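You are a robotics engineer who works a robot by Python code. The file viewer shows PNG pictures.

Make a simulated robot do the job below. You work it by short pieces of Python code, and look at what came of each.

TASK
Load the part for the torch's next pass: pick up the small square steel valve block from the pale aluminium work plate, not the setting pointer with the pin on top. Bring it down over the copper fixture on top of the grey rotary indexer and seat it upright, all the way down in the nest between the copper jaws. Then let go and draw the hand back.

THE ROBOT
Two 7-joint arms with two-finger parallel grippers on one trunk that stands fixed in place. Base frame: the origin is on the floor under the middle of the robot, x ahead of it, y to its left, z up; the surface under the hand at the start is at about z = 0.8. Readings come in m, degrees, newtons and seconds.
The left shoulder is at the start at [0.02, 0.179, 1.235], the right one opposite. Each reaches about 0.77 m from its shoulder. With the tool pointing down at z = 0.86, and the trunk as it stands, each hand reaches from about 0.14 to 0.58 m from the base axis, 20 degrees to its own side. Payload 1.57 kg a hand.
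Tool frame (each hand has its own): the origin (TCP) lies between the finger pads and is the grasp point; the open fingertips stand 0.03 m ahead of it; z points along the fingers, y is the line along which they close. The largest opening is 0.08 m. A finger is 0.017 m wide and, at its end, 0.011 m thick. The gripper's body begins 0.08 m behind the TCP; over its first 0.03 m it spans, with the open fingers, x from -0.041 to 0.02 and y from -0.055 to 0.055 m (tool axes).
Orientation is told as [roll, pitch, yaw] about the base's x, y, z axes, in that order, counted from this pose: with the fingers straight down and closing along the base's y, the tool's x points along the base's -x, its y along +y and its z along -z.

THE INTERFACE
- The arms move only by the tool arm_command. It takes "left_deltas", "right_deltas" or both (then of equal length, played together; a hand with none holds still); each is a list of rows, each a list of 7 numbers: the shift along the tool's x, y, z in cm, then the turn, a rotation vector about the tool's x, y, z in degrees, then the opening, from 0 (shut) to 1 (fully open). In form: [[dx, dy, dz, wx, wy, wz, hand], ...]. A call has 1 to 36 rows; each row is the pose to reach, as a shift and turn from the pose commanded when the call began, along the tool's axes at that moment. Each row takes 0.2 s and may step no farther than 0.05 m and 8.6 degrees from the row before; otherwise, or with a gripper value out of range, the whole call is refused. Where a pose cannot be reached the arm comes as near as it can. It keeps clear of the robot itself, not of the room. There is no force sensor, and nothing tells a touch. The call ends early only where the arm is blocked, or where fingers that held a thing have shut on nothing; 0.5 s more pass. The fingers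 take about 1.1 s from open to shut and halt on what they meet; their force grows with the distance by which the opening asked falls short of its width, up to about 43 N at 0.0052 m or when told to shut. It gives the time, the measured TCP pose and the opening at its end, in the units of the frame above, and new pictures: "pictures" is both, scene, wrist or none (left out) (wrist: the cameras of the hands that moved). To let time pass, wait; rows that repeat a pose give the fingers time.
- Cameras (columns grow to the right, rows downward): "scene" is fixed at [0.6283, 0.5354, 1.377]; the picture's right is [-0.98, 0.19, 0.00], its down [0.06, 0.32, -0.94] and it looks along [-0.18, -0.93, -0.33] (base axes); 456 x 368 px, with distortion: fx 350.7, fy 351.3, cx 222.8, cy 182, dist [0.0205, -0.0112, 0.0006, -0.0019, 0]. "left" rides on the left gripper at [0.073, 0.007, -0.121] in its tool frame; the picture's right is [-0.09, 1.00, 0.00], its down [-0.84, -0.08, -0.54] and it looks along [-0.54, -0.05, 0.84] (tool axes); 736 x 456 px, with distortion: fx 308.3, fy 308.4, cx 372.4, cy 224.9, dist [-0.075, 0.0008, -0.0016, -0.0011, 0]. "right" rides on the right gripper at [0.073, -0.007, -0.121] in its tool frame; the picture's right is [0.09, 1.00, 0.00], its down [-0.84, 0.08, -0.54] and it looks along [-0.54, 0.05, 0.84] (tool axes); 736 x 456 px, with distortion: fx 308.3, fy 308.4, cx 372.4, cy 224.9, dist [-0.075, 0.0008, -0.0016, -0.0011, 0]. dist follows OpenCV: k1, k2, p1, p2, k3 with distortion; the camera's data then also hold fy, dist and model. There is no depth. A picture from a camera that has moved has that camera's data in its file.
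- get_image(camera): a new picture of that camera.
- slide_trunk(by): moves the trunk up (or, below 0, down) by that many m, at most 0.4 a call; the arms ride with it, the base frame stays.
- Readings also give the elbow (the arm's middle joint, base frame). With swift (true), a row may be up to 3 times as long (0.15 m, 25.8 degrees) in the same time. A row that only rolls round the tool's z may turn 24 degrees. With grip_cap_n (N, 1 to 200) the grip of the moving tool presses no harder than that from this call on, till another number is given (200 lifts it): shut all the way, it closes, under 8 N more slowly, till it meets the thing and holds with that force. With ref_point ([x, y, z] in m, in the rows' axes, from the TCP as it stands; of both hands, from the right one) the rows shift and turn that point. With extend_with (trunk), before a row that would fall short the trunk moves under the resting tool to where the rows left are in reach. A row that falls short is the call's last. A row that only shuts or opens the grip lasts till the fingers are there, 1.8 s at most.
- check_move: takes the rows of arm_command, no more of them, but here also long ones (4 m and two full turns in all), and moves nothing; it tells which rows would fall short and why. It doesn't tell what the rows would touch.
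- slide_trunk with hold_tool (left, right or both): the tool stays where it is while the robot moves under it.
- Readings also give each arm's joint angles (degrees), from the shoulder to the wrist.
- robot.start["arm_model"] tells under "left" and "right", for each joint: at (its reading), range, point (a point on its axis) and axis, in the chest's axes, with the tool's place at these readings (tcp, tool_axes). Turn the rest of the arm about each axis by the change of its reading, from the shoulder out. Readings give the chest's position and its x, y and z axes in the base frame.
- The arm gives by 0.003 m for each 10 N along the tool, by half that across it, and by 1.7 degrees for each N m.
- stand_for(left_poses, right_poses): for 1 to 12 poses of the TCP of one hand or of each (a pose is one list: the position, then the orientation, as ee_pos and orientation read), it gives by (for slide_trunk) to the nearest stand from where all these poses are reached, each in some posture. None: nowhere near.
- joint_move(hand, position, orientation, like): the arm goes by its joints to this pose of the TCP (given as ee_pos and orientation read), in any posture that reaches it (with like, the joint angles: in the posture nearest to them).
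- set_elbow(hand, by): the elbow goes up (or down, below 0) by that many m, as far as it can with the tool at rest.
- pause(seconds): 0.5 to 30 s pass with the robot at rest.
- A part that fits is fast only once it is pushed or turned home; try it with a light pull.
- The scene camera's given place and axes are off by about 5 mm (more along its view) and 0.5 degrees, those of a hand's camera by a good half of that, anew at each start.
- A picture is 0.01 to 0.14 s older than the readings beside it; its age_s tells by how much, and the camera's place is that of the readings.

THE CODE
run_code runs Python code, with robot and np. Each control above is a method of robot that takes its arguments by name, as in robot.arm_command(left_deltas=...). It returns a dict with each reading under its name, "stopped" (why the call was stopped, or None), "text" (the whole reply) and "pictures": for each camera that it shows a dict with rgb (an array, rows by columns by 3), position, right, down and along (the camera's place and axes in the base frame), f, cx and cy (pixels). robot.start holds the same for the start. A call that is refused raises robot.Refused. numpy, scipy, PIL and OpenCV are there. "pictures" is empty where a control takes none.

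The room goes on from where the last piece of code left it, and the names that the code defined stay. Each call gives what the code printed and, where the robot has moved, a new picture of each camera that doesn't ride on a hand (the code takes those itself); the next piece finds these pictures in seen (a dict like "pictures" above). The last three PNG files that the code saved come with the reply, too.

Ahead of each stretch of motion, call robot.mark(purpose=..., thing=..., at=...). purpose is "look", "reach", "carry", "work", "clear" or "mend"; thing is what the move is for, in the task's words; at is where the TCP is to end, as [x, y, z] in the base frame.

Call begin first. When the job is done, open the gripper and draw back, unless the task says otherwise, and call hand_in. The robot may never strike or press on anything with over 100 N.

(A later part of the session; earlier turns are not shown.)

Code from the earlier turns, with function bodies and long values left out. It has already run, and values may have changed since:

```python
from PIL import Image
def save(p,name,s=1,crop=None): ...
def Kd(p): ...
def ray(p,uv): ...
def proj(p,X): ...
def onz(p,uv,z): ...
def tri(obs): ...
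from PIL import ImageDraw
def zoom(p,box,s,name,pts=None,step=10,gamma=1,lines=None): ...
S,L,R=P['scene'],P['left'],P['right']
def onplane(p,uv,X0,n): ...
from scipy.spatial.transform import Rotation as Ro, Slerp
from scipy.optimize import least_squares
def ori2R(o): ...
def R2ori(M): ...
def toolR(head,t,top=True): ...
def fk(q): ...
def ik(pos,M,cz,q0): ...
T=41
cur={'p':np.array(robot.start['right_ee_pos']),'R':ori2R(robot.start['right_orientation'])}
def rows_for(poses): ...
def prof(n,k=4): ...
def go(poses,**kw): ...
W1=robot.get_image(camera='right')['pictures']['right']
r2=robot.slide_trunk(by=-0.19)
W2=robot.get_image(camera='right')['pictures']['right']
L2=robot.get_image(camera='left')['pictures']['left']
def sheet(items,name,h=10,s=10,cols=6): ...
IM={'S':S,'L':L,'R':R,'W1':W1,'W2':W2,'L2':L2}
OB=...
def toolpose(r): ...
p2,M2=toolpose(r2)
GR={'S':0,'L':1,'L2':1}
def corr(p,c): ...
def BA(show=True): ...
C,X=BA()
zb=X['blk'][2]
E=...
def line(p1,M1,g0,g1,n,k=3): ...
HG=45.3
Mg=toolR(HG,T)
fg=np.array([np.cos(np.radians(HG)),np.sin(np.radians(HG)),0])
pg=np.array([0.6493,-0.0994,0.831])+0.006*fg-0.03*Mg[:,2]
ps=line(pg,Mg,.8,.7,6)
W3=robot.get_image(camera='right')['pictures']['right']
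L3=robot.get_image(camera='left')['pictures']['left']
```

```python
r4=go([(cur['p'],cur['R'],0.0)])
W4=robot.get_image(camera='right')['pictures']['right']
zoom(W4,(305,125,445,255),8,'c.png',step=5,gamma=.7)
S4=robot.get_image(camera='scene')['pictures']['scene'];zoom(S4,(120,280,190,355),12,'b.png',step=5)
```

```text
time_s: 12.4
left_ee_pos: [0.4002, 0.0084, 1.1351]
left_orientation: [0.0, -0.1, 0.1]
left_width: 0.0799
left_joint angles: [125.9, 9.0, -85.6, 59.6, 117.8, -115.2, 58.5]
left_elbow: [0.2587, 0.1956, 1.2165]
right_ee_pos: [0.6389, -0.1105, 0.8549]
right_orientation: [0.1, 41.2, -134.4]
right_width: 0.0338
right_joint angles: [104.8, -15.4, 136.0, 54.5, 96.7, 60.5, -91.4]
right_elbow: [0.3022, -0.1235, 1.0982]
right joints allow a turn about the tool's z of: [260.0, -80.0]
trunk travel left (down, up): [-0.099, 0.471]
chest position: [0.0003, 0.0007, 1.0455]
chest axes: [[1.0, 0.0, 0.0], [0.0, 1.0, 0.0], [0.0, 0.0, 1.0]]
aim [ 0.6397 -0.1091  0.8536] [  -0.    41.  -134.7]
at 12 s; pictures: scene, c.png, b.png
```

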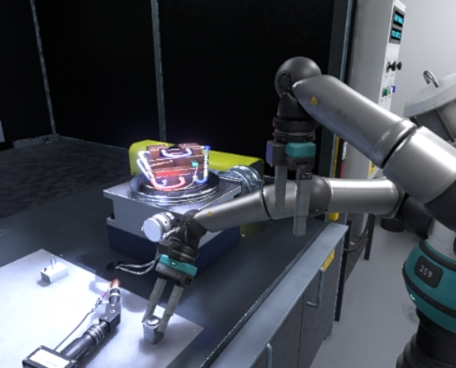

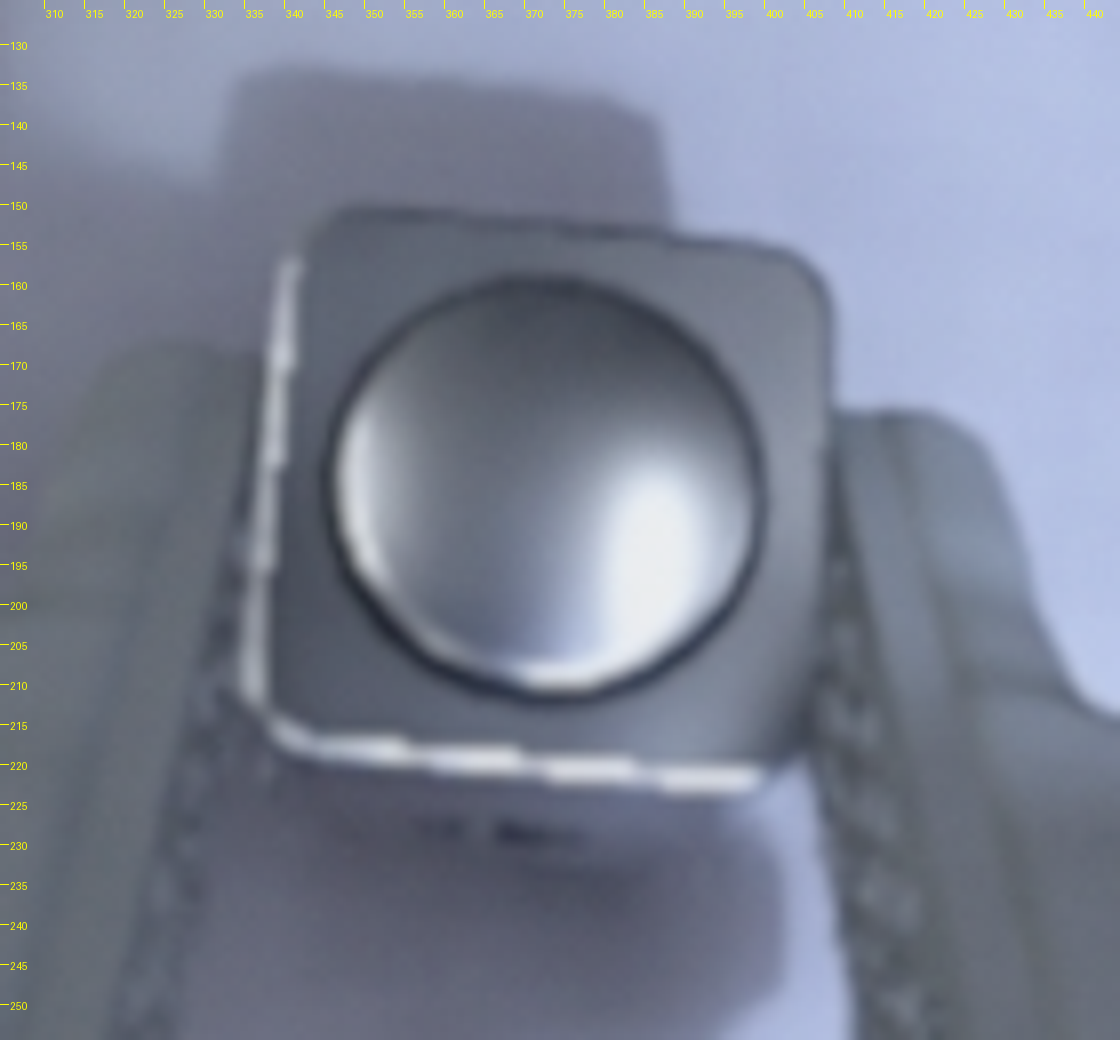

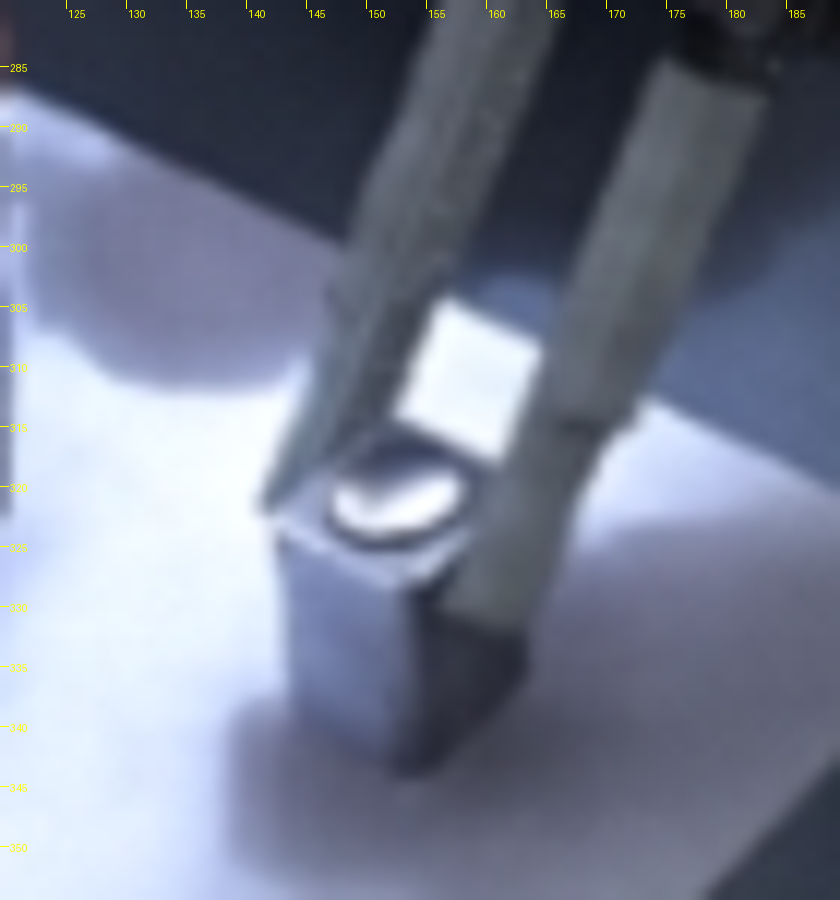

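```python
robot.mark(purpose='carry',thing='steel valve block',at=[0.639,-0.110,1.135])
r5=robot.slide_trunk(by=0.28);print(r5['text'])
cur['p']=cur['p']+[0,0,0.28]
W5=robot.get_image(camera='right')['pictures']['right']
zoom(W5,(305,125,445,255),8,'c.png',step=5,gamma=.7);save(W5,'a.png',2)
S5=robot.get_image(camera='scene')['pictures']['scene'];zoom(S5,(110,160,180,235),12,'b.png',step=5)
```

```text
time_s: 16.4
left_ee_pos: [0.4015, 0.0085, 1.4141]
left_orientation: [0.0, 0.0, 0.2]
left_width: 0.0799
left_joint angles: [125.7, 9.2, -85.4, 60.1, 117.7, -115.1, 58.8]
left_elbow: [0.2556, 0.1961, 1.5006]
right_ee_pos: [0.6387, -0.1107, 1.133]
right_orientation: [0.0, 41.0, -134.5]
right_width: 0.0337
right_joint angles: [104.2, -15.8, 134.7, 54.2, 97.7, 61.0, -91.1]
right_elbow: [0.3014, -0.1214, 1.3781]
trunk travel left (down, up): [-0.379, 0.191]
chest position: [0.0013, -0.0002, 1.3248]
chest axes: [[1.0, 0.0, -0.0003], [0.0, 1.0, 0.0], [0.0003, 0.0, 1.0]]
at 16 s; pictures: scene, c.png, a.png, b.png
```

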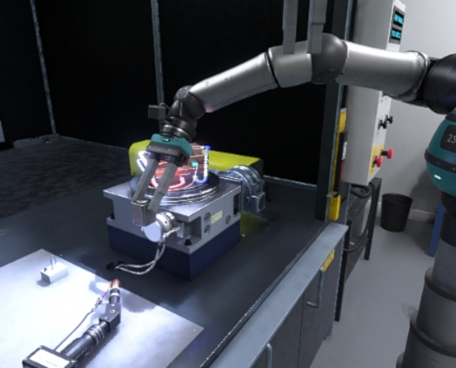

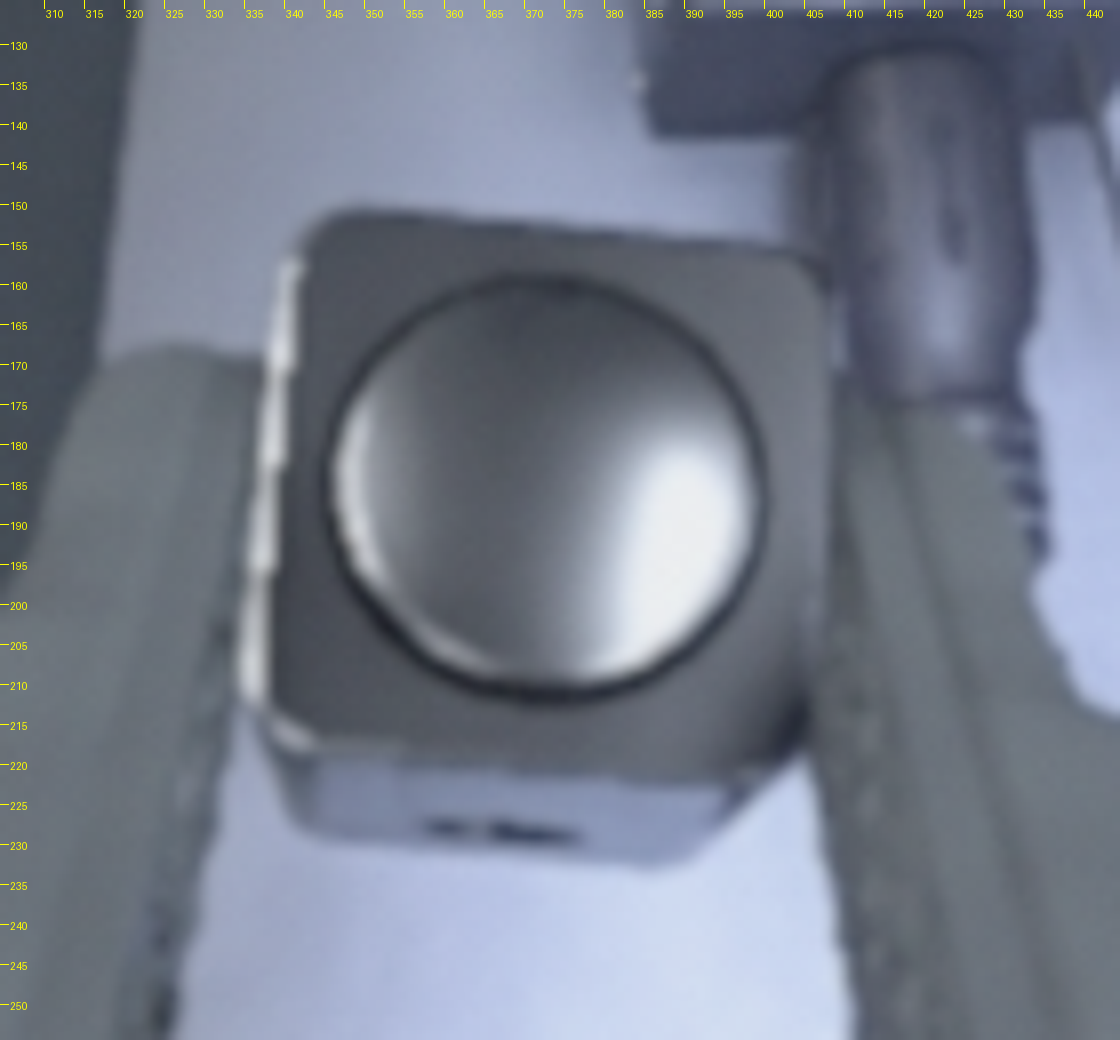

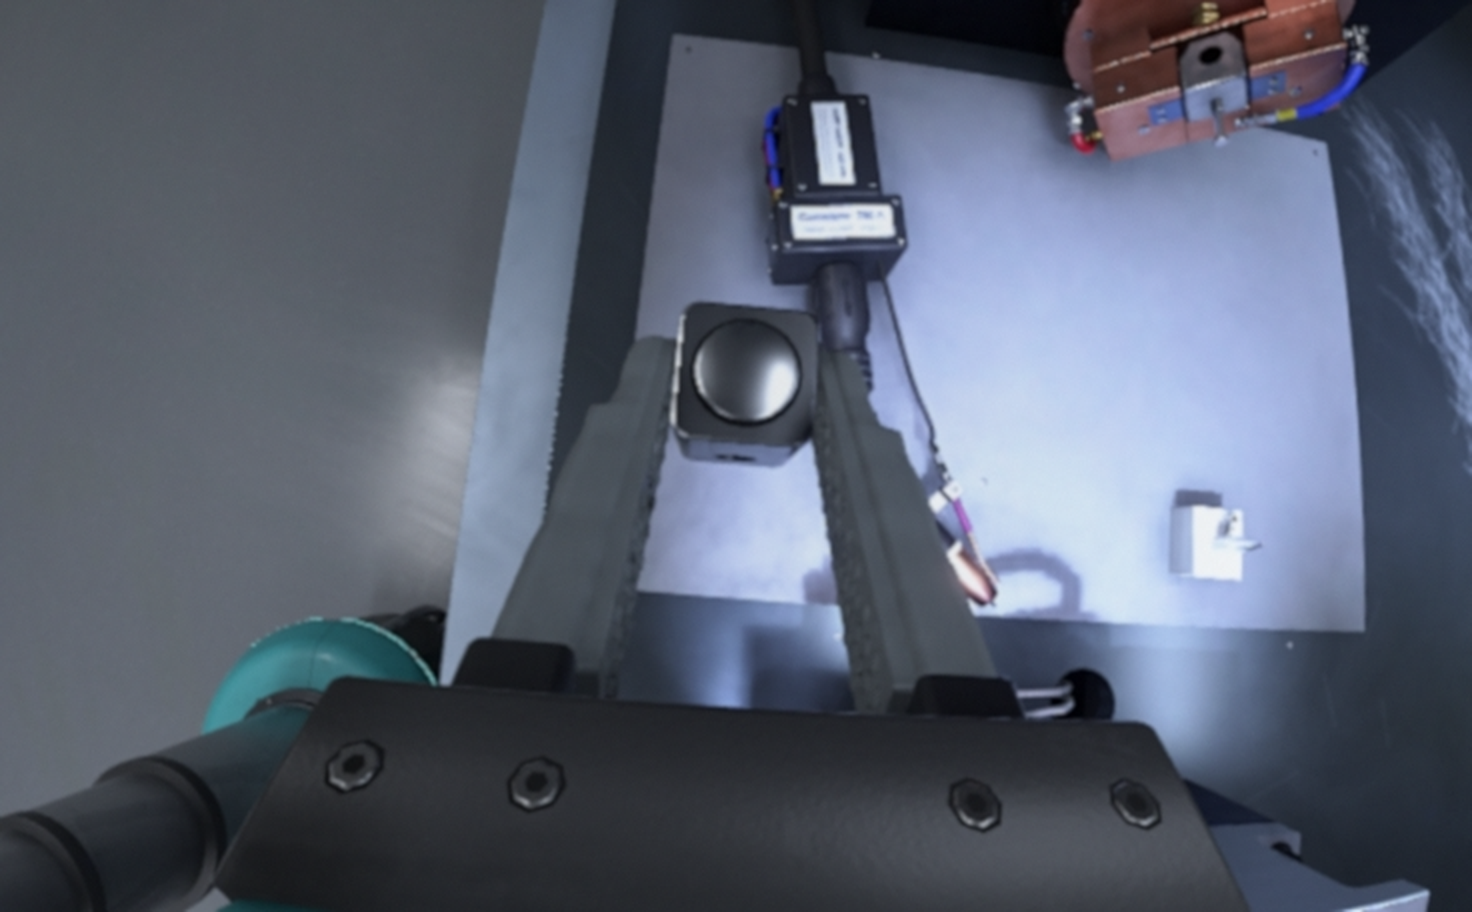

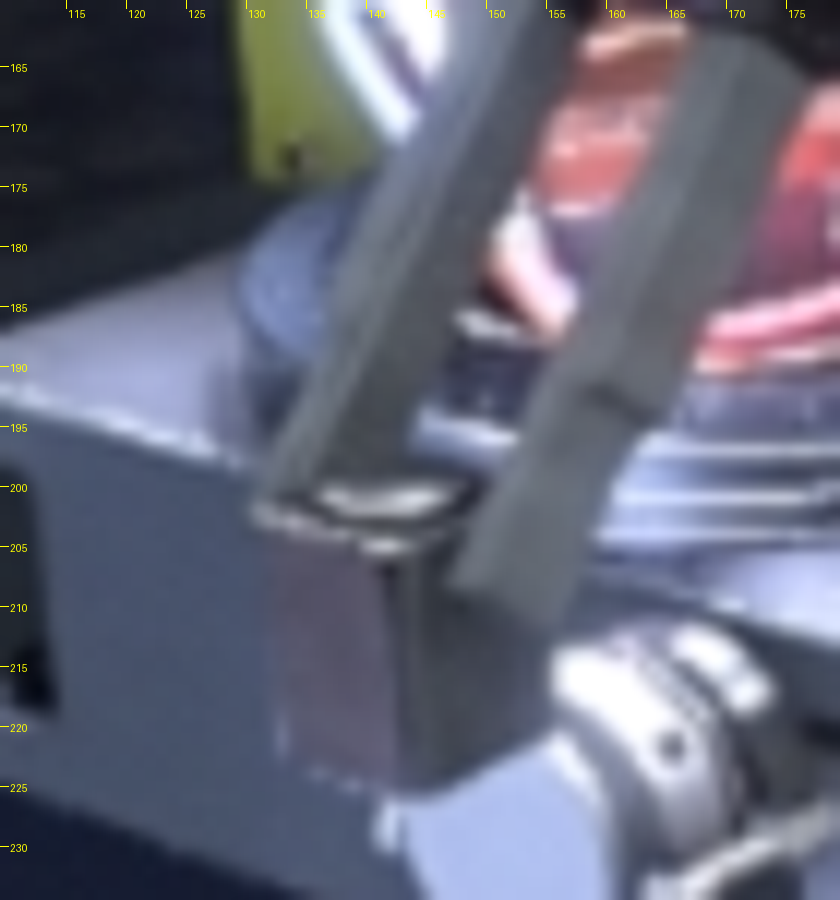

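```python
p4,M4=toolpose(r4)
btop=M4.T@(np.array([0.649,-0.0991,0.8506])-p4);bup=M4.T@np.array([0,0,1.]);print(btop,bup)
cur['p'],cur['R']=toolpose(r5)
HN=8.5;Mn=toolR(HN,41.2);U=np.array([np.cos(np.radians(HN)),np.sin(np.radians(HN)),0]);V=np.array([-U[1],U[0],0])
N=np.array([0.566,-0.499,1.137])
pv=N+0.085*V+[0,0,0.045+0.045]-Mn@btop;print(pv)
c0=cur['p'].copy();c1=c0+[-0.01,-0.07,0.08];c2=pv+[0.035,0.11,0.012]
sl=Slerp([0,1],Ro.from_matrix([cur['R'],Mn]))
ps=[((1-s)**3*c0+3*s*(1-s)**2*c1+3*s*s*(1-s)*c2+s**3*pv,sl(min(s,1)).as_matrix(),0.0) for s in prof(15,4)]
for p,M,g in ps[::2]: print(p+M@btop-[0,0,.046])
ck=robot.check_move(right_deltas=rows_for(ps))['text'];print(ck)
if ck.startswith('every row'):
    robot.mark(purpose='carry',thing='steel valve block',at=[float(x) for x in pv])
    r6=go(ps)
    W6=robot.get_image(camera='right')['pictures']['right'];save(W6,'a.png',2)
    c=proj(W6,N)[0].astype(int);zoom(W6,(c[0]-70,c[1]-70,c[0]+60,c[1]+60),8,'b.png',step=5)
    zoom(W6,(c[0]-90,c[1]-125,c[0]+80,c[1]+125),5,'c.png',step=10)
```

```text
[ 0.0086 -0.0008  0.0133] [ 0.6587  0.0013 -0.7524]
[ 0.5385 -0.418   1.2313]
[ 0.6484 -0.1027  1.0863]
[ 0.6446 -0.1256  1.1076]
[ 0.633  -0.1722  1.1384]
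[ 0.616  -0.2272  1.1618]
[ 0.5959 -0.2866  1.1766]
[ 0.575  -0.348   1.1832]
[ 0.559  -0.3969  1.1825]
[ 0.5534 -0.4149  1.181 ]
every row is in reach
time_s: 19.8
left_ee_pos: [0.4007, 0.0076, 1.4139]
left_orientation: [0.0, -0.1, 0.1]
left_width: 0.0799
left_joint angles: [125.8, 9.1, -85.3, 59.9, 117.7, -115.2, 58.7]
left_elbow: [0.2556, 0.1961, 1.5006]
right_ee_pos: [0.5385, -0.4185, 1.2315]
right_orientation: [-0.3, 41.2, -172.1]
right_width: 0.0337
right_joint angles: [120.9, 1.1, 119.3, 80.0, 96.2, 65.4, -91.4]
right_elbow: [0.2804, -0.2068, 1.4616]
right joints allow a turn about the tool's z of: [260.0, -80.0]
trunk travel left (down, up): [-0.379, 0.191]
chest position: [0.0013, -0.0003, 1.3245]
chest axes: [[1.0, 0.0, -0.0003], [0.0, 1.0, 0.0001], [0.0003, -0.0001, 1.0]]
aim [ 0.5385 -0.418   1.2313] [   0.    41.2 -171.5]
at 20 s; pictures: scene, a.png, b.png, c.png
```

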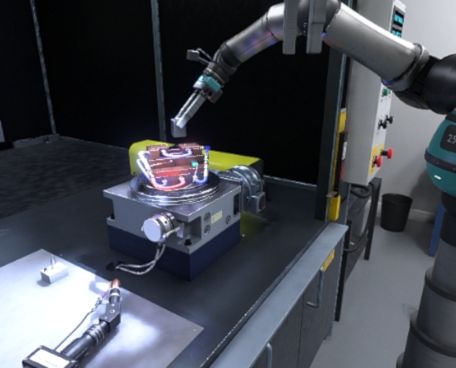

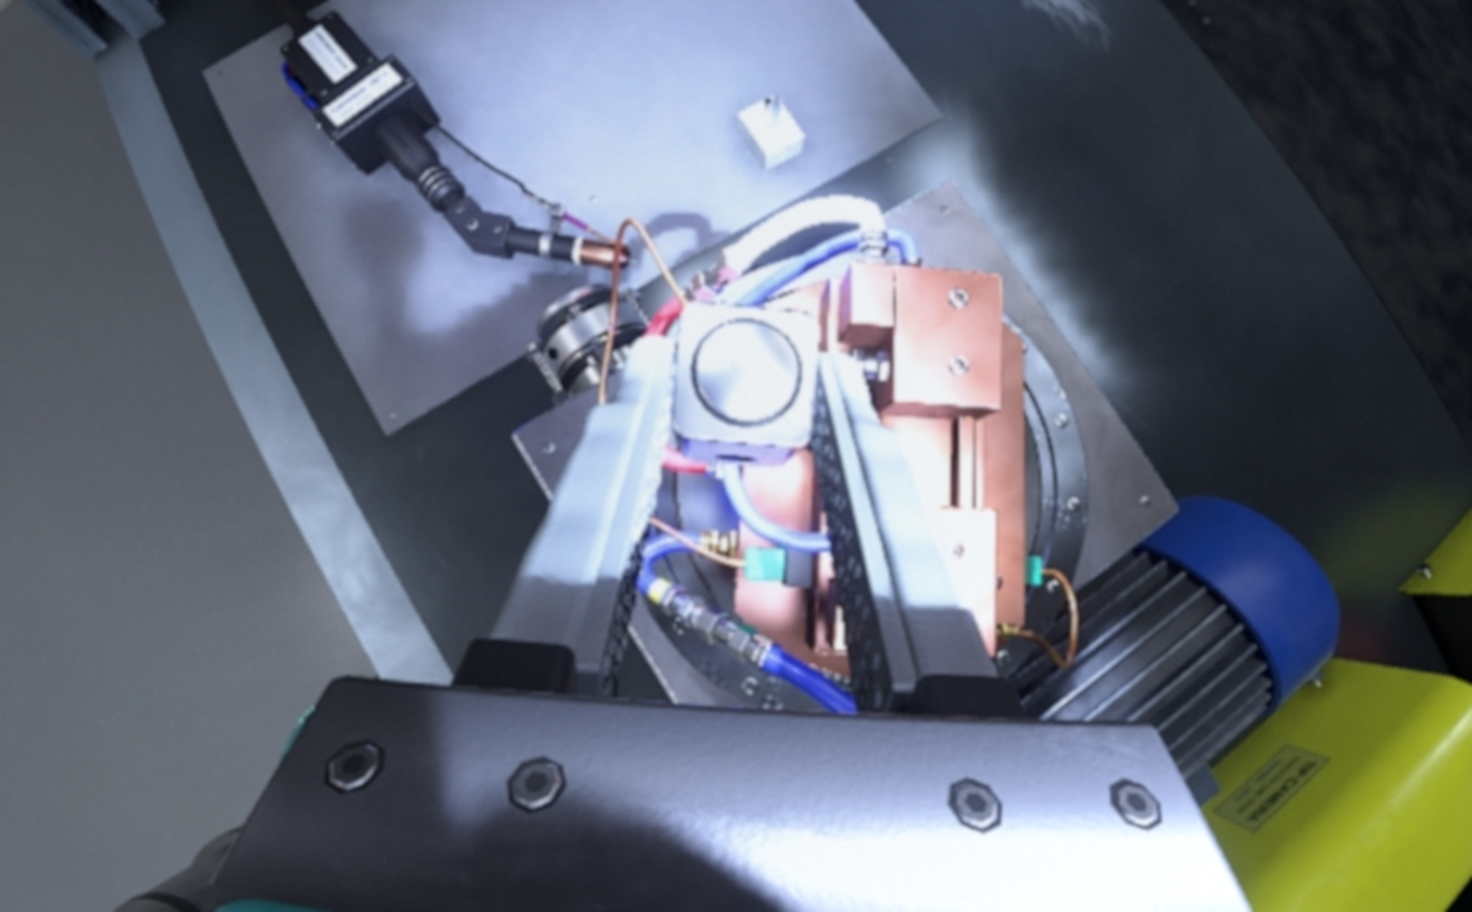

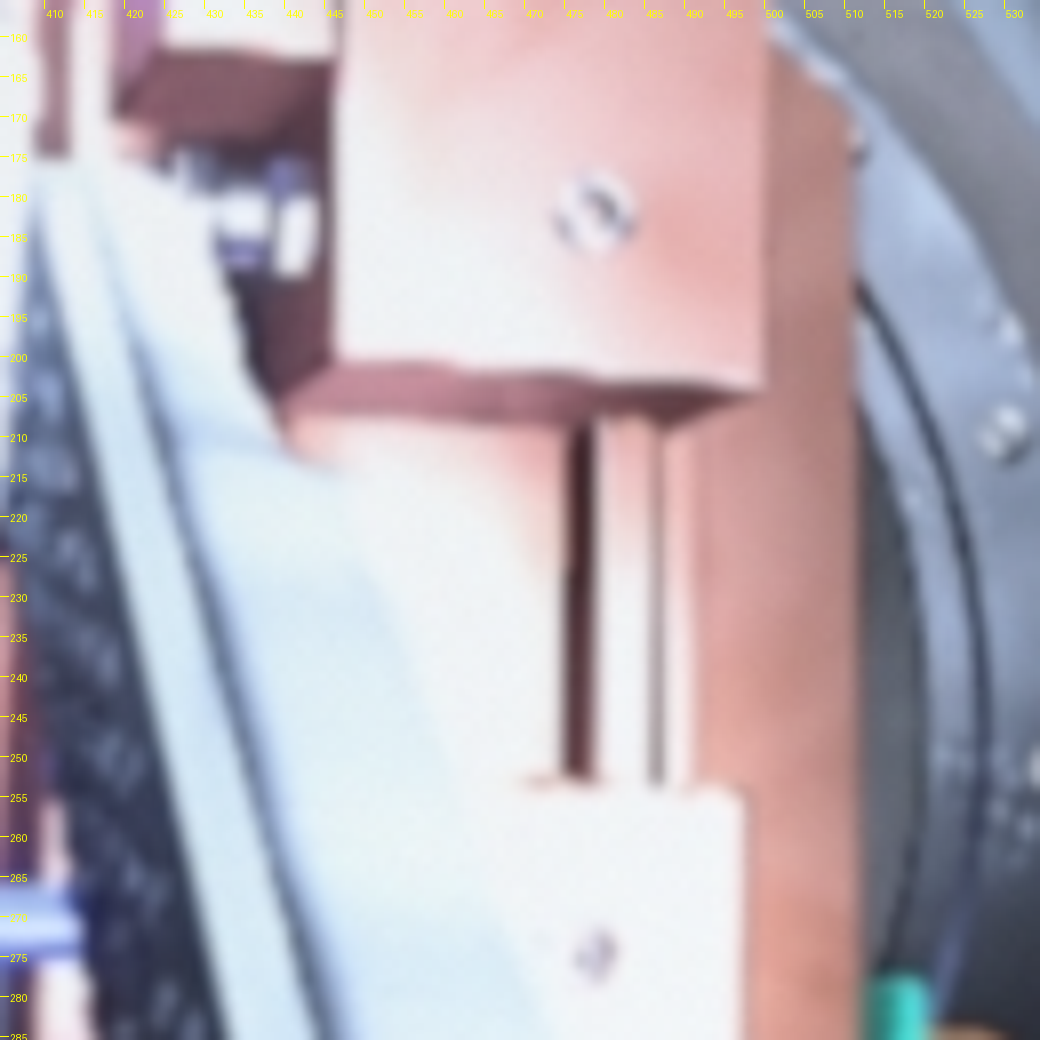

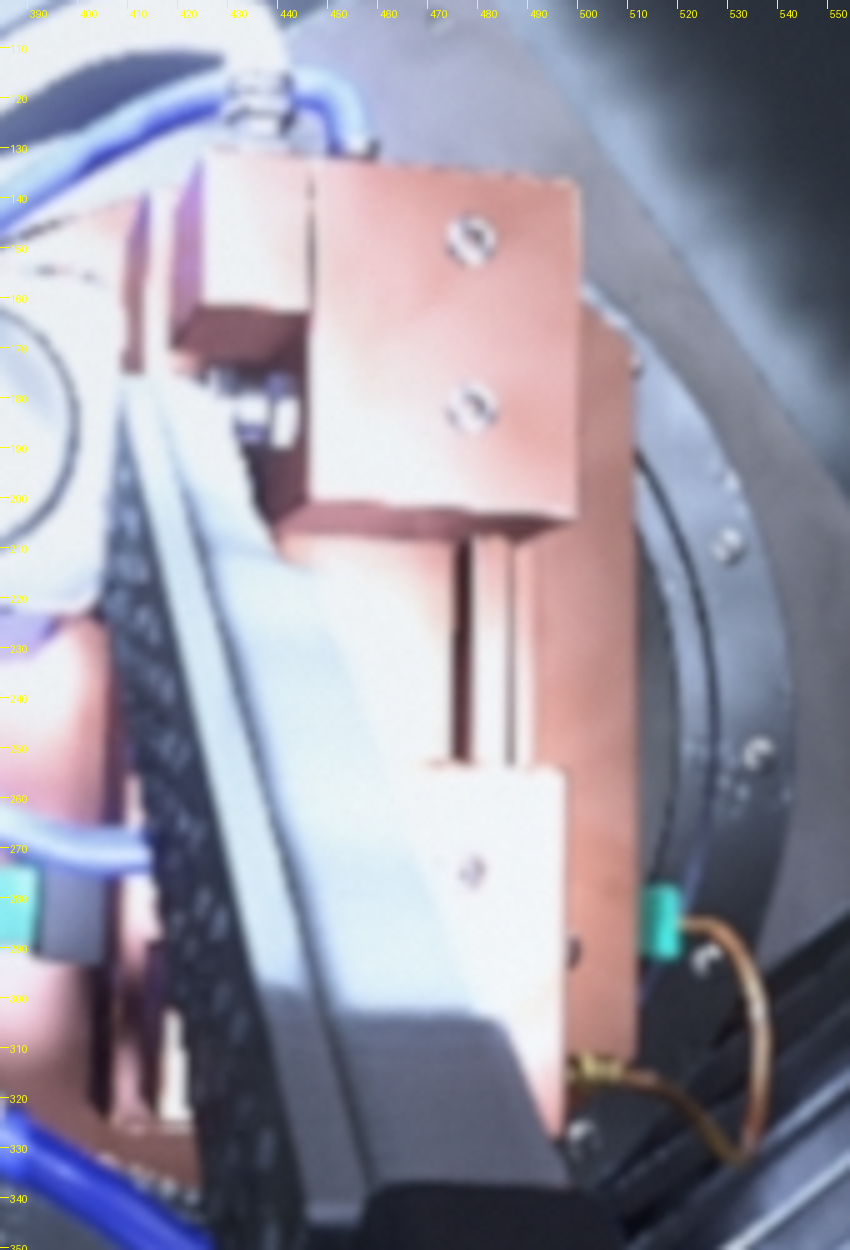

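```python
IM.update({'W3':W3,'W5':W5,'W6':W6})
h=lambda x,y:((x-.5)/2,(y-.5)/2)
OB['bolt'].update({'W3':h(1128,300),'W6':h(472,225)});OB['scr1'].update({'W3':h(1113,229)});OB['blk']['W3']=(373.7,186)
OB['pc1']['W6']=h(388,436);OB['pc2'].update({'W6':h(943,119),'W5':h(1365,631)});OB['pc3'].update({'W6':h(202,71),'W5':h(672,34)});OB['pscr']['W6']=h(392,415)
OB['s2']['W6']=(478.8,274.7);OB['s3']['W6']=(478.8,182.2);OB['s4']['W6']=(478.8,148.6)
OB['Bin_far']={'L':(42.3,283.7),'R':(310.3,270.7),'W6':(500,204)}
OB['Bin_near']={'L':(61,279),'R':(339.8,269.3),'W6':(446,200.5)}
OB['Bout_far']={'L':(68,310),'R':(316.3,297.3),'W6':(500.7,136.7)}
OB['Ain_far']={'L':(26,262.7),'R':(306.5,248.5),'W6':(497.5,254)}
OB['icorn']={'S':(189,217),'L':(205.5,204),'W6':h(511,434)}
sheet([(k+' '+c,IM[c],uv) for k,o in OB.items() for c,uv in o.items() if c in('W3','W5','W6') or k=='icorn'],'a.png',cols=7,s=9)
C,X=BA()
```

```text
[[-0.0008 -0.004   0.0061 -0.0023  0.0086  0.0007]
 [ 0.0007  0.0021  0.0009 -0.001   0.0049  0.0055]
 [-0.0001  0.0013  0.0041  0.0036 -0.     -0.0008]] 0.6408338348235785
bolt [ 0.7372 -0.1459  0.8524] {'S': (-0.3, 0.0), 'L': (0.2, 0.2), 'W1': (-0.2, -0.1), 'W2': (-0.4, 0.1), 'L2': (-0.1, 0.0), 'W3': (0.2, 0.0), 'W6': (0.1, 0.1)}
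scr1 [ 0.7496 -0.13    0.851 ] {'S': (0.1, 0.0), 'L': (0.3, 0.1), 'W1': (0.2, -0.1), 'W2': (-0.1, -0.0), 'L2': (-0.4, 0.1), 'W3': (-0.0, 0.1)}
tscr [ 0.6458 -0.2425  0.8006] {'W1': (-0.0, 0.0), 'W2': (0.0, -0.0)}
pscr [ 0.5608 -0.1039  0.8073] {'S': (0.1, -0.5), 'L': (-0.1, -0.2), 'W1': (0.0, -0.0), 'L2': (0.5, -0.1), 'W6': (0.2, -0.3)}
pc1 [ 0.5403 -0.1035  0.8057] {'S': (0.0, 0.1), 'L': (-0.7, -0.3), 'W1': (-0.2, -0.2), 'L2': (-0.1, 0.5), 'R': (-1.0, 0.2), 'W6': (-0.9, 0.1)}
pc2 [ 0.9918 -0.5571  0.8058] {'S': (-0.2, 0.2), 'W1': (0.1, -0.2), 'W6': (0.3, 0.2), 'W5': (-0.3, 0.1)}
pc3 [0.8709 0.2278 0.8057] {'L': (0.2, 0.4), 'L2': (-0.1, -0.3), 'R': (0.1, -0.1), 'W6': (-0.3, 0.2), 'W5': (0.5, 0.0)}
pin [ 0.9097 -0.3831  0.8759] {'S': (0.4, 0.3), 'W1': (0.2, -0.1)}
s1 [ 0.5025 -0.5096  1.1349] {'L': (-0.5, 0.2), 'R': (0.3, 0.0), 'S': (0.0, 0.1)}
s2 [ 0.5299 -0.507   1.1351] {'L': (-1.5, 0.6), 'R': (-0.8, -0.3), 'S': (0.6, -0.4), 'W6': (-0.7, -0.3)}
s3 [ 0.6015 -0.4949  1.1371] {'L': (0.2, -0.1), 'R': (0.0, -0.8), 'S': (0.0, 0.2), 'W6': (0.1, -0.1)}
s4 [ 0.6292 -0.4906  1.1373] {'L': (0.5, -0.0), 'R': (0.0, -0.3), 'S': (-0.1, -0.1), 'W6': (0.1, 0.1)}
green [ 0.5098 -0.4416  1.0905] {'L': (0.0, 0.3), 'R': (-0.1, -0.0), 'S': (0.6, 0.2)}
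blk [ 0.6503 -0.0989  0.8495] {'W2': (0.0, -0.1), 'W1': (0.4, -0.0), 'S': (-0.3, -0.0), 'L': (0.2, 0.5), 'W3': (-0.3, 0.2)}
Bin_far [ 0.5881 -0.5154  1.1363] {'L': (0.2, -0.2), 'R': (0.6, 0.2), 'W6': (0.3, 0.1)}
Bin_near [ 0.5806 -0.4714  1.1366] {'L': (0.1, -0.0), 'R': (-0.2, 0.2), 'W6': (-0.1, 0.1)}
Bout_far [ 0.6451 -0.5076  1.1362] {'L': (-0.2, -0.6), 'R': (-0.0, 0.1), 'W6': (-0.0, -0.2)}
Ain_far [ 0.549  -0.5213  1.1323] {'L': (0.1, -0.6), 'R': (0.4, 0.4), 'W6': (0.3, 0.0)}
icorn [ 0.5488 -0.2837  0.9991] {'S': (-0.6, -0.3), 'L': (0.2, -0.1), 'W6': (0.0, 0.2)}
at 20 s; pictures: a.png
```

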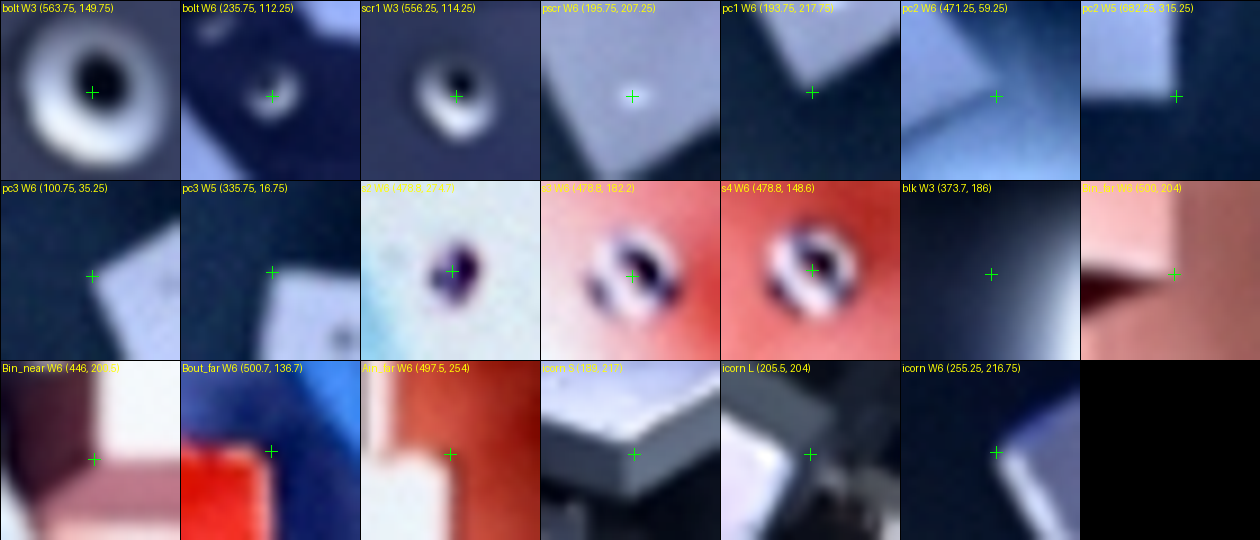

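```python
del OB['icorn'];OB['s2']['W6']=(477.9,275.6)
EQ=[('s1','s2'),('s3','s4'),('pc1','pc2'),('pc1','pc3'),('Bin_far','Bin_near'),('Bin_far','Bout_far')]
def BA(show=True):
    keys=list(OB);X0=np.array([tri([(IM[c],uv) for c,uv in OB[k].items()])[0] for k in keys])
    names=list(IM);n=len(names)
    idx={c:[i for i,k in enumerate(keys) if c in OB[k]] for c in names};UV={c:np.array([OB[keys[i]][c] for i in idx[c]]) for c in names}
    def cams(x): return {c:corr(IM[c],x[6*GR.get(c,2):6*GR.get(c,2)+6]+x[18+6*i:24+6*i]) for i,c in enumerate(names)}
    def res(x):
        C=cams(x);XX=x[18+6*n:].reshape(-1,3);X=dict(zip(keys,XX));r=[]
        for c in names: r+=list(((proj(C[c],XX[idx[c]])-UV[c])/.5).ravel())
        r+=list((proj(C['W2'],p2+M2@[0,0,.03])[0]-[371.1,186.5])/[1.,2.5])
        r+=list(x[:6]/[.005,.005,.01,.008,.008,.008])+list(x[6:18]/([.003]*3+[.005]*3+[.003]*3+[.005]*3))+list(x[18:18+6*n]/(([.0004]*3+[.001]*3)*n))
        r+=[(X[a][2]-X[b][2])/.0005 for a,b in EQ]
        return np.array(r)
    s=least_squares(res,np.r_[np.zeros(18+6*n),X0.ravel()],loss='soft_l1',x_scale=.001)
    X=dict(zip(keys,s.x[18+6*n:].reshape(-1,3)));C=cams(s.x)
    global CAL;CAL=s.x[:18].reshape(3,6)
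    print(CAL,np.sqrt(np.mean(s.fun**2)))
    for k in keys: print(k,X[k],{c:tuple((proj(C[c],X[k])[0]-uv).round(1).tolist()) for c,uv in OB[k].items()} if show else '')
    return C,X
C,X=BA()
for a,b in [('s1','s4'),('s2','s4'),('Ain_far','Bout_far'),('Bin_far','Bin_near')]:
    d=X[b]-X[a];print(np.degrees(np.arctan2(d[1],d[0])))
O=X['Bin_far'].copy();O[2]=0
lc=lambda Y:np.array([(Y-O)@U,(Y-O)@V,Y[2]])
for k in ['s1','s2','s3','s4','Ain_far','Bin_near','Bout_far']: print(k,lc(X[k]))
for c,uvs in {'W6':[(450,207.5),(475,209),(479,207.5),(485.5,207.5),(487.5,209.7)],'R':[(319,260),(340,259.5),(319,262.5),(314.5,263.3),(343,262.3),(348.5,262.3)],'L':[(58,272.3),(54.7,275.2),(52,276),(74.5,270.3),(71.5,271),(69,269.8)]}.items():
    for uv in uvs: print(c,uv,lc(onplane(C[c],uv,X['Bin_far'],U)))
print('side block',lc(onz(C['W6'],(425,161.3),1.134)),lc(tri([(C['W6'],(425,161.3)),(C['L'],(84,292)),(C['R'],(353,283.3))])[0]))
```

```text
[[-0.0002 -0.004   0.006  -0.0024  0.0083  0.0016]
 [ 0.0007  0.0018  0.0007 -0.0016  0.0048  0.0054]
 [-0.0001  0.0012  0.004   0.0035 -0.0001 -0.0008]] 0.5546135354429284
bolt [ 0.7372 -0.1459  0.8525] {'S': (-0.3, -0.0), 'L': (0.2, 0.2), 'W1': (-0.2, -0.1), 'W2': (-0.4, 0.1), 'L2': (-0.1, 0.0), 'W3': (0.3, 0.0), 'W6': (0.1, 0.1)}
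scr1 [ 0.7496 -0.13    0.8511] {'S': (0.1, -0.0), 'L': (0.3, 0.0), 'W1': (0.2, -0.1), 'W2': (-0.1, -0.0), 'L2': (-0.4, 0.1), 'W3': (-0.0, 0.1)}
tscr [ 0.6458 -0.2425  0.8007] {'W1': (-0.0, 0.0), 'W2': (0.0, -0.0)}
pscr [ 0.5608 -0.1039  0.8073] {'S': (0.1, -0.5), 'L': (-0.1, -0.3), 'W1': (0.0, -0.0), 'L2': (0.5, -0.1), 'W6': (0.2, -0.3)}
pc1 [ 0.5403 -0.1035  0.8057] {'S': (0.0, 0.0), 'L': (-0.7, -0.3), 'W1': (-0.2, -0.2), 'L2': (-0.1, 0.5), 'R': (-1.0, 0.2), 'W6': (-0.8, 0.1)}
pc2 [ 0.9918 -0.5571  0.8059] {'S': (-0.2, 0.2), 'W1': (0.1, -0.2), 'W6': (0.3, 0.2), 'W5': (-0.3, 0.1)}
pc3 [0.871  0.2279 0.8058] {'L': (0.2, 0.3), 'L2': (-0.1, -0.4), 'R': (0.1, -0.0), 'W6': (-0.3, 0.2), 'W5': (0.5, 0.0)}
pin [ 0.9096 -0.383   0.8762] {'S': (0.4, 0.3), 'W1': (0.2, -0.1)}
s1 [ 0.5027 -0.5099  1.1343] {'L': (-0.1, 0.1), 'R': (0.1, -0.1), 'S': (-0.2, 0.3)}
s2 [ 0.5296 -0.5069  1.1343] {'L': (-1.0, 0.1), 'R': (-0.7, -0.7), 'S': (0.5, -0.1), 'W6': (-0.4, -0.9)}
s3 [ 0.6011 -0.4946  1.1381] {'L': (-0.1, 0.2), 'R': (0.2, -0.5), 'S': (0.0, -0.0), 'W6': (0.1, -0.1)}
s4 [ 0.6288 -0.4903  1.1381] {'L': (0.2, 0.1), 'R': (0.1, -0.1), 'S': (-0.1, -0.3), 'W6': (0.1, 0.1)}
green [ 0.5097 -0.4415  1.0906] {'L': (0.0, 0.2), 'R': (-0.1, -0.0), 'S': (0.5, 0.1)}
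blk [ 0.6504 -0.0989  0.8496] {'W2': (0.0, -0.1), 'W1': (0.4, -0.0), 'S': (-0.4, -0.1), 'L': (0.2, 0.5), 'W3': (-0.3, 0.2)}
Bin_far [ 0.588  -0.5153  1.1366] {'L': (0.2, -0.2), 'R': (0.6, 0.3), 'W6': (0.3, 0.2)}
Bin_near [ 0.5806 -0.4714  1.1367] {'L': (0.2, -0.0), 'R': (-0.3, 0.3), 'W6': (-0.1, 0.1)}
Bout_far [ 0.6449 -0.5075  1.1366] {'L': (-0.2, -0.5), 'R': (-0.0, 0.2), 'W6': (-0.0, -0.1)}
Ain_far [ 0.549  -0.5213  1.1325] {'L': (0.2, -0.5), 'R': (0.4, 0.4), 'W6': (0.3, 0.1)}
8.813757244281312
9.509784572994835
8.161153706754762
99.5640444486923
s1 [-0.0836  0.018   1.1343]
s2 [-0.0565  0.0169  1.1343]
s3 [0.016  0.0186 1.1381]
s4 [0.044  0.0187 1.1381]
Ain_far [-0.0394 -0.0001  1.1325]
Bin_near [-0.0008  0.0445  1.1367]
Bout_far [ 0.0574 -0.0007  1.1366]
W6 (450, 207.5) [-0.      0.033   1.1104]
W6 (475, 209) [-0.      0.0114  1.1124]
W6 (479, 207.5) [-0.      0.0105  1.1192]
W6 (485.5, 207.5) [0.     0.0056 1.1212]
W6 (487.5, 209.7) [0.     0.0006 1.1136]
R (319, 260) [-0.      0.0088  1.1104]
R (340, 259.5) [-0.      0.0428  1.1113]
R (319, 262.5) [0.     0.0097 1.1168]
R (314.5, 263.3) [0.     0.0027 1.1183]
R (343, 262.3) [-0.      0.0482  1.1186]
R (348.5, 262.3) [-0.      0.057   1.1191]
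L (58, 272.3) [0.     0.0099 1.1124]
L (54.7, 275.2) [-0.      0.0096  1.1193]
L (52, 276) [-0.      0.0038  1.1199]
L (74.5, 270.3) [-0.      0.0536  1.118 ]
L (71.5, 271) [-0.      0.047   1.1181]
L (69, 269.8) [-0.      0.0356  1.1125]
side block [0.0307 0.0617 1.134 ] [0.0302 0.0621 1.1355]
at 20 s; pictures: none, as the robot has not moved
```

```python
for uvs,z in [([(446.8,135),(446,199)],1.1366),([(500.7,138),(500,203)],1.1366),([(474.9,211),(474.3,252)],1.112),([(486.8,211),(486.5,253)],1.12),([(446,200.5),(500,204)],1.1366)]:
    a,b=[onz(C['W6'],uv,z) for uv in uvs];d=a-b;print(np.degrees(np.arctan2(d[1],d[0]))%90,lc(a),lc(b))
btop=M4.T@(np.array([0.6501,-0.0986,0.8496])-p4);BH=0.0438
p6,M6=toolpose(r6);print('block in W6',proj(C['W6'],p6+M6@btop))
cur['p'],cur['R']=p6,M6
N=O-0.020*U+0.031*V+[0,0,1.112];print(N)
Mn=toolR(9.0,41.2)
ph=N+[0,0,0.034+BH]-Mn@btop
c0=cur['p'].copy();c1=ph+[0,0.005,0.03]
sl=Slerp([0,1],Ro.from_matrix([cur['R'],Mn]))
ps=[((1-s)**2*c0+2*s*(1-s)*c1+s*s*ph,sl(min(s,1)).as_matrix(),0.0) for s in prof(7,3)]
robot.mark(purpose='carry',thing='steel valve block',at=[float(x) for x in ph])
r7=go(ps)
W7=robot.get_image(camera='right')['pictures']['right'];S7=robot.get_image(camera='scene')['pictures']['scene']
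G=lambda u,v,z:O+u*U+v*V+[0,0,z]
def model():
    return [[G(0,0,1.1366),G(-.0005,.0445,1.1366),G(.057,.0445,1.1366),G(.0574,0,1.1366),G(0,0,1.1366)],[G(-.0394,0,1.1325),G(-.04,.0445,1.1325),G(-.097,.0445,1.1325),G(-.097,0,1.1325),G(-.0394,0,1.1325)]]
C7=corr(W7,CAL[2]);p7,M7=toolpose(r7)
zoom(W7,(290,80,460,320),5,'a.png',lines=[proj(C7,np.array(l)) for l in model()],pts=proj(C7,np.array([X['s2'],X['s3'],X['s4'],p7+M7@btop])),gamma=1.5)
zoom(W7,(290,80,460,320),5,'b.png',gamma=2)
zoom(S7,(140,105,220,170),13,'c.png',step=5)
print('block bottom',lc(p7+M7@(btop-BH*bup)),M7@bup)
```

```text
9.20502057914261 [0.0538 0.0451 1.1366] [0.0005 0.0444 1.1366]
7.484160486078211 [ 0.0561 -0.0007  1.1366] [0.0009 0.0003 1.1366]
8.745895221644583 [-0.0017  0.0113  1.112 ] [-0.0373  0.0111  1.112 ]
8.857704993164324 [-0.0026  0.004   1.12  ] [-0.0381  0.0037  1.12  ]
9.555093374209562 [-0.0007  0.0444  1.1366] [0.0001 0.0003 1.1366]
block in W6 [[378.1221 184.6144]]
[ 0.5636 -0.4876  1.112 ]
time_s: 21.5
left_ee_pos: [0.4008, 0.0073, 1.4139]
left_orientation: [0.0, -0.1, 0.2]
left_width: 0.0799
left_joint angles: [125.8, 9.1, -85.3, 59.9, 117.7, -115.2, 58.7]
left_elbow: [0.2556, 0.1961, 1.5006]
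right_ee_pos: [0.5475, -0.489, 1.1949]
right_orientation: [0.4, 41.0, -170.3]
right_width: 0.0337
right_joint angles: [112.0, 16.1, 119.2, 59.8, 95.6, 66.7, -89.5]
right_elbow: [0.2775, -0.286, 1.4147]
right joints allow a turn about the tool's z of: [260.0, -80.0]
trunk travel left (down, up): [-0.379, 0.191]
chest position: [0.0014, -0.0005, 1.3245]
chest axes: [[1.0, 0.0, -0.0003], [0.0, 1.0, 0.0003], [0.0003, -0.0003, 1.0]]
aim [ 0.5476 -0.4905  1.1951] [   0.    41.2 -171. ]
block bottom [-0.02    0.0324  1.1457] [0.0028 0.0045 1.    ]
at 22 s; pictures: scene, a.png, b.png, c.png
```

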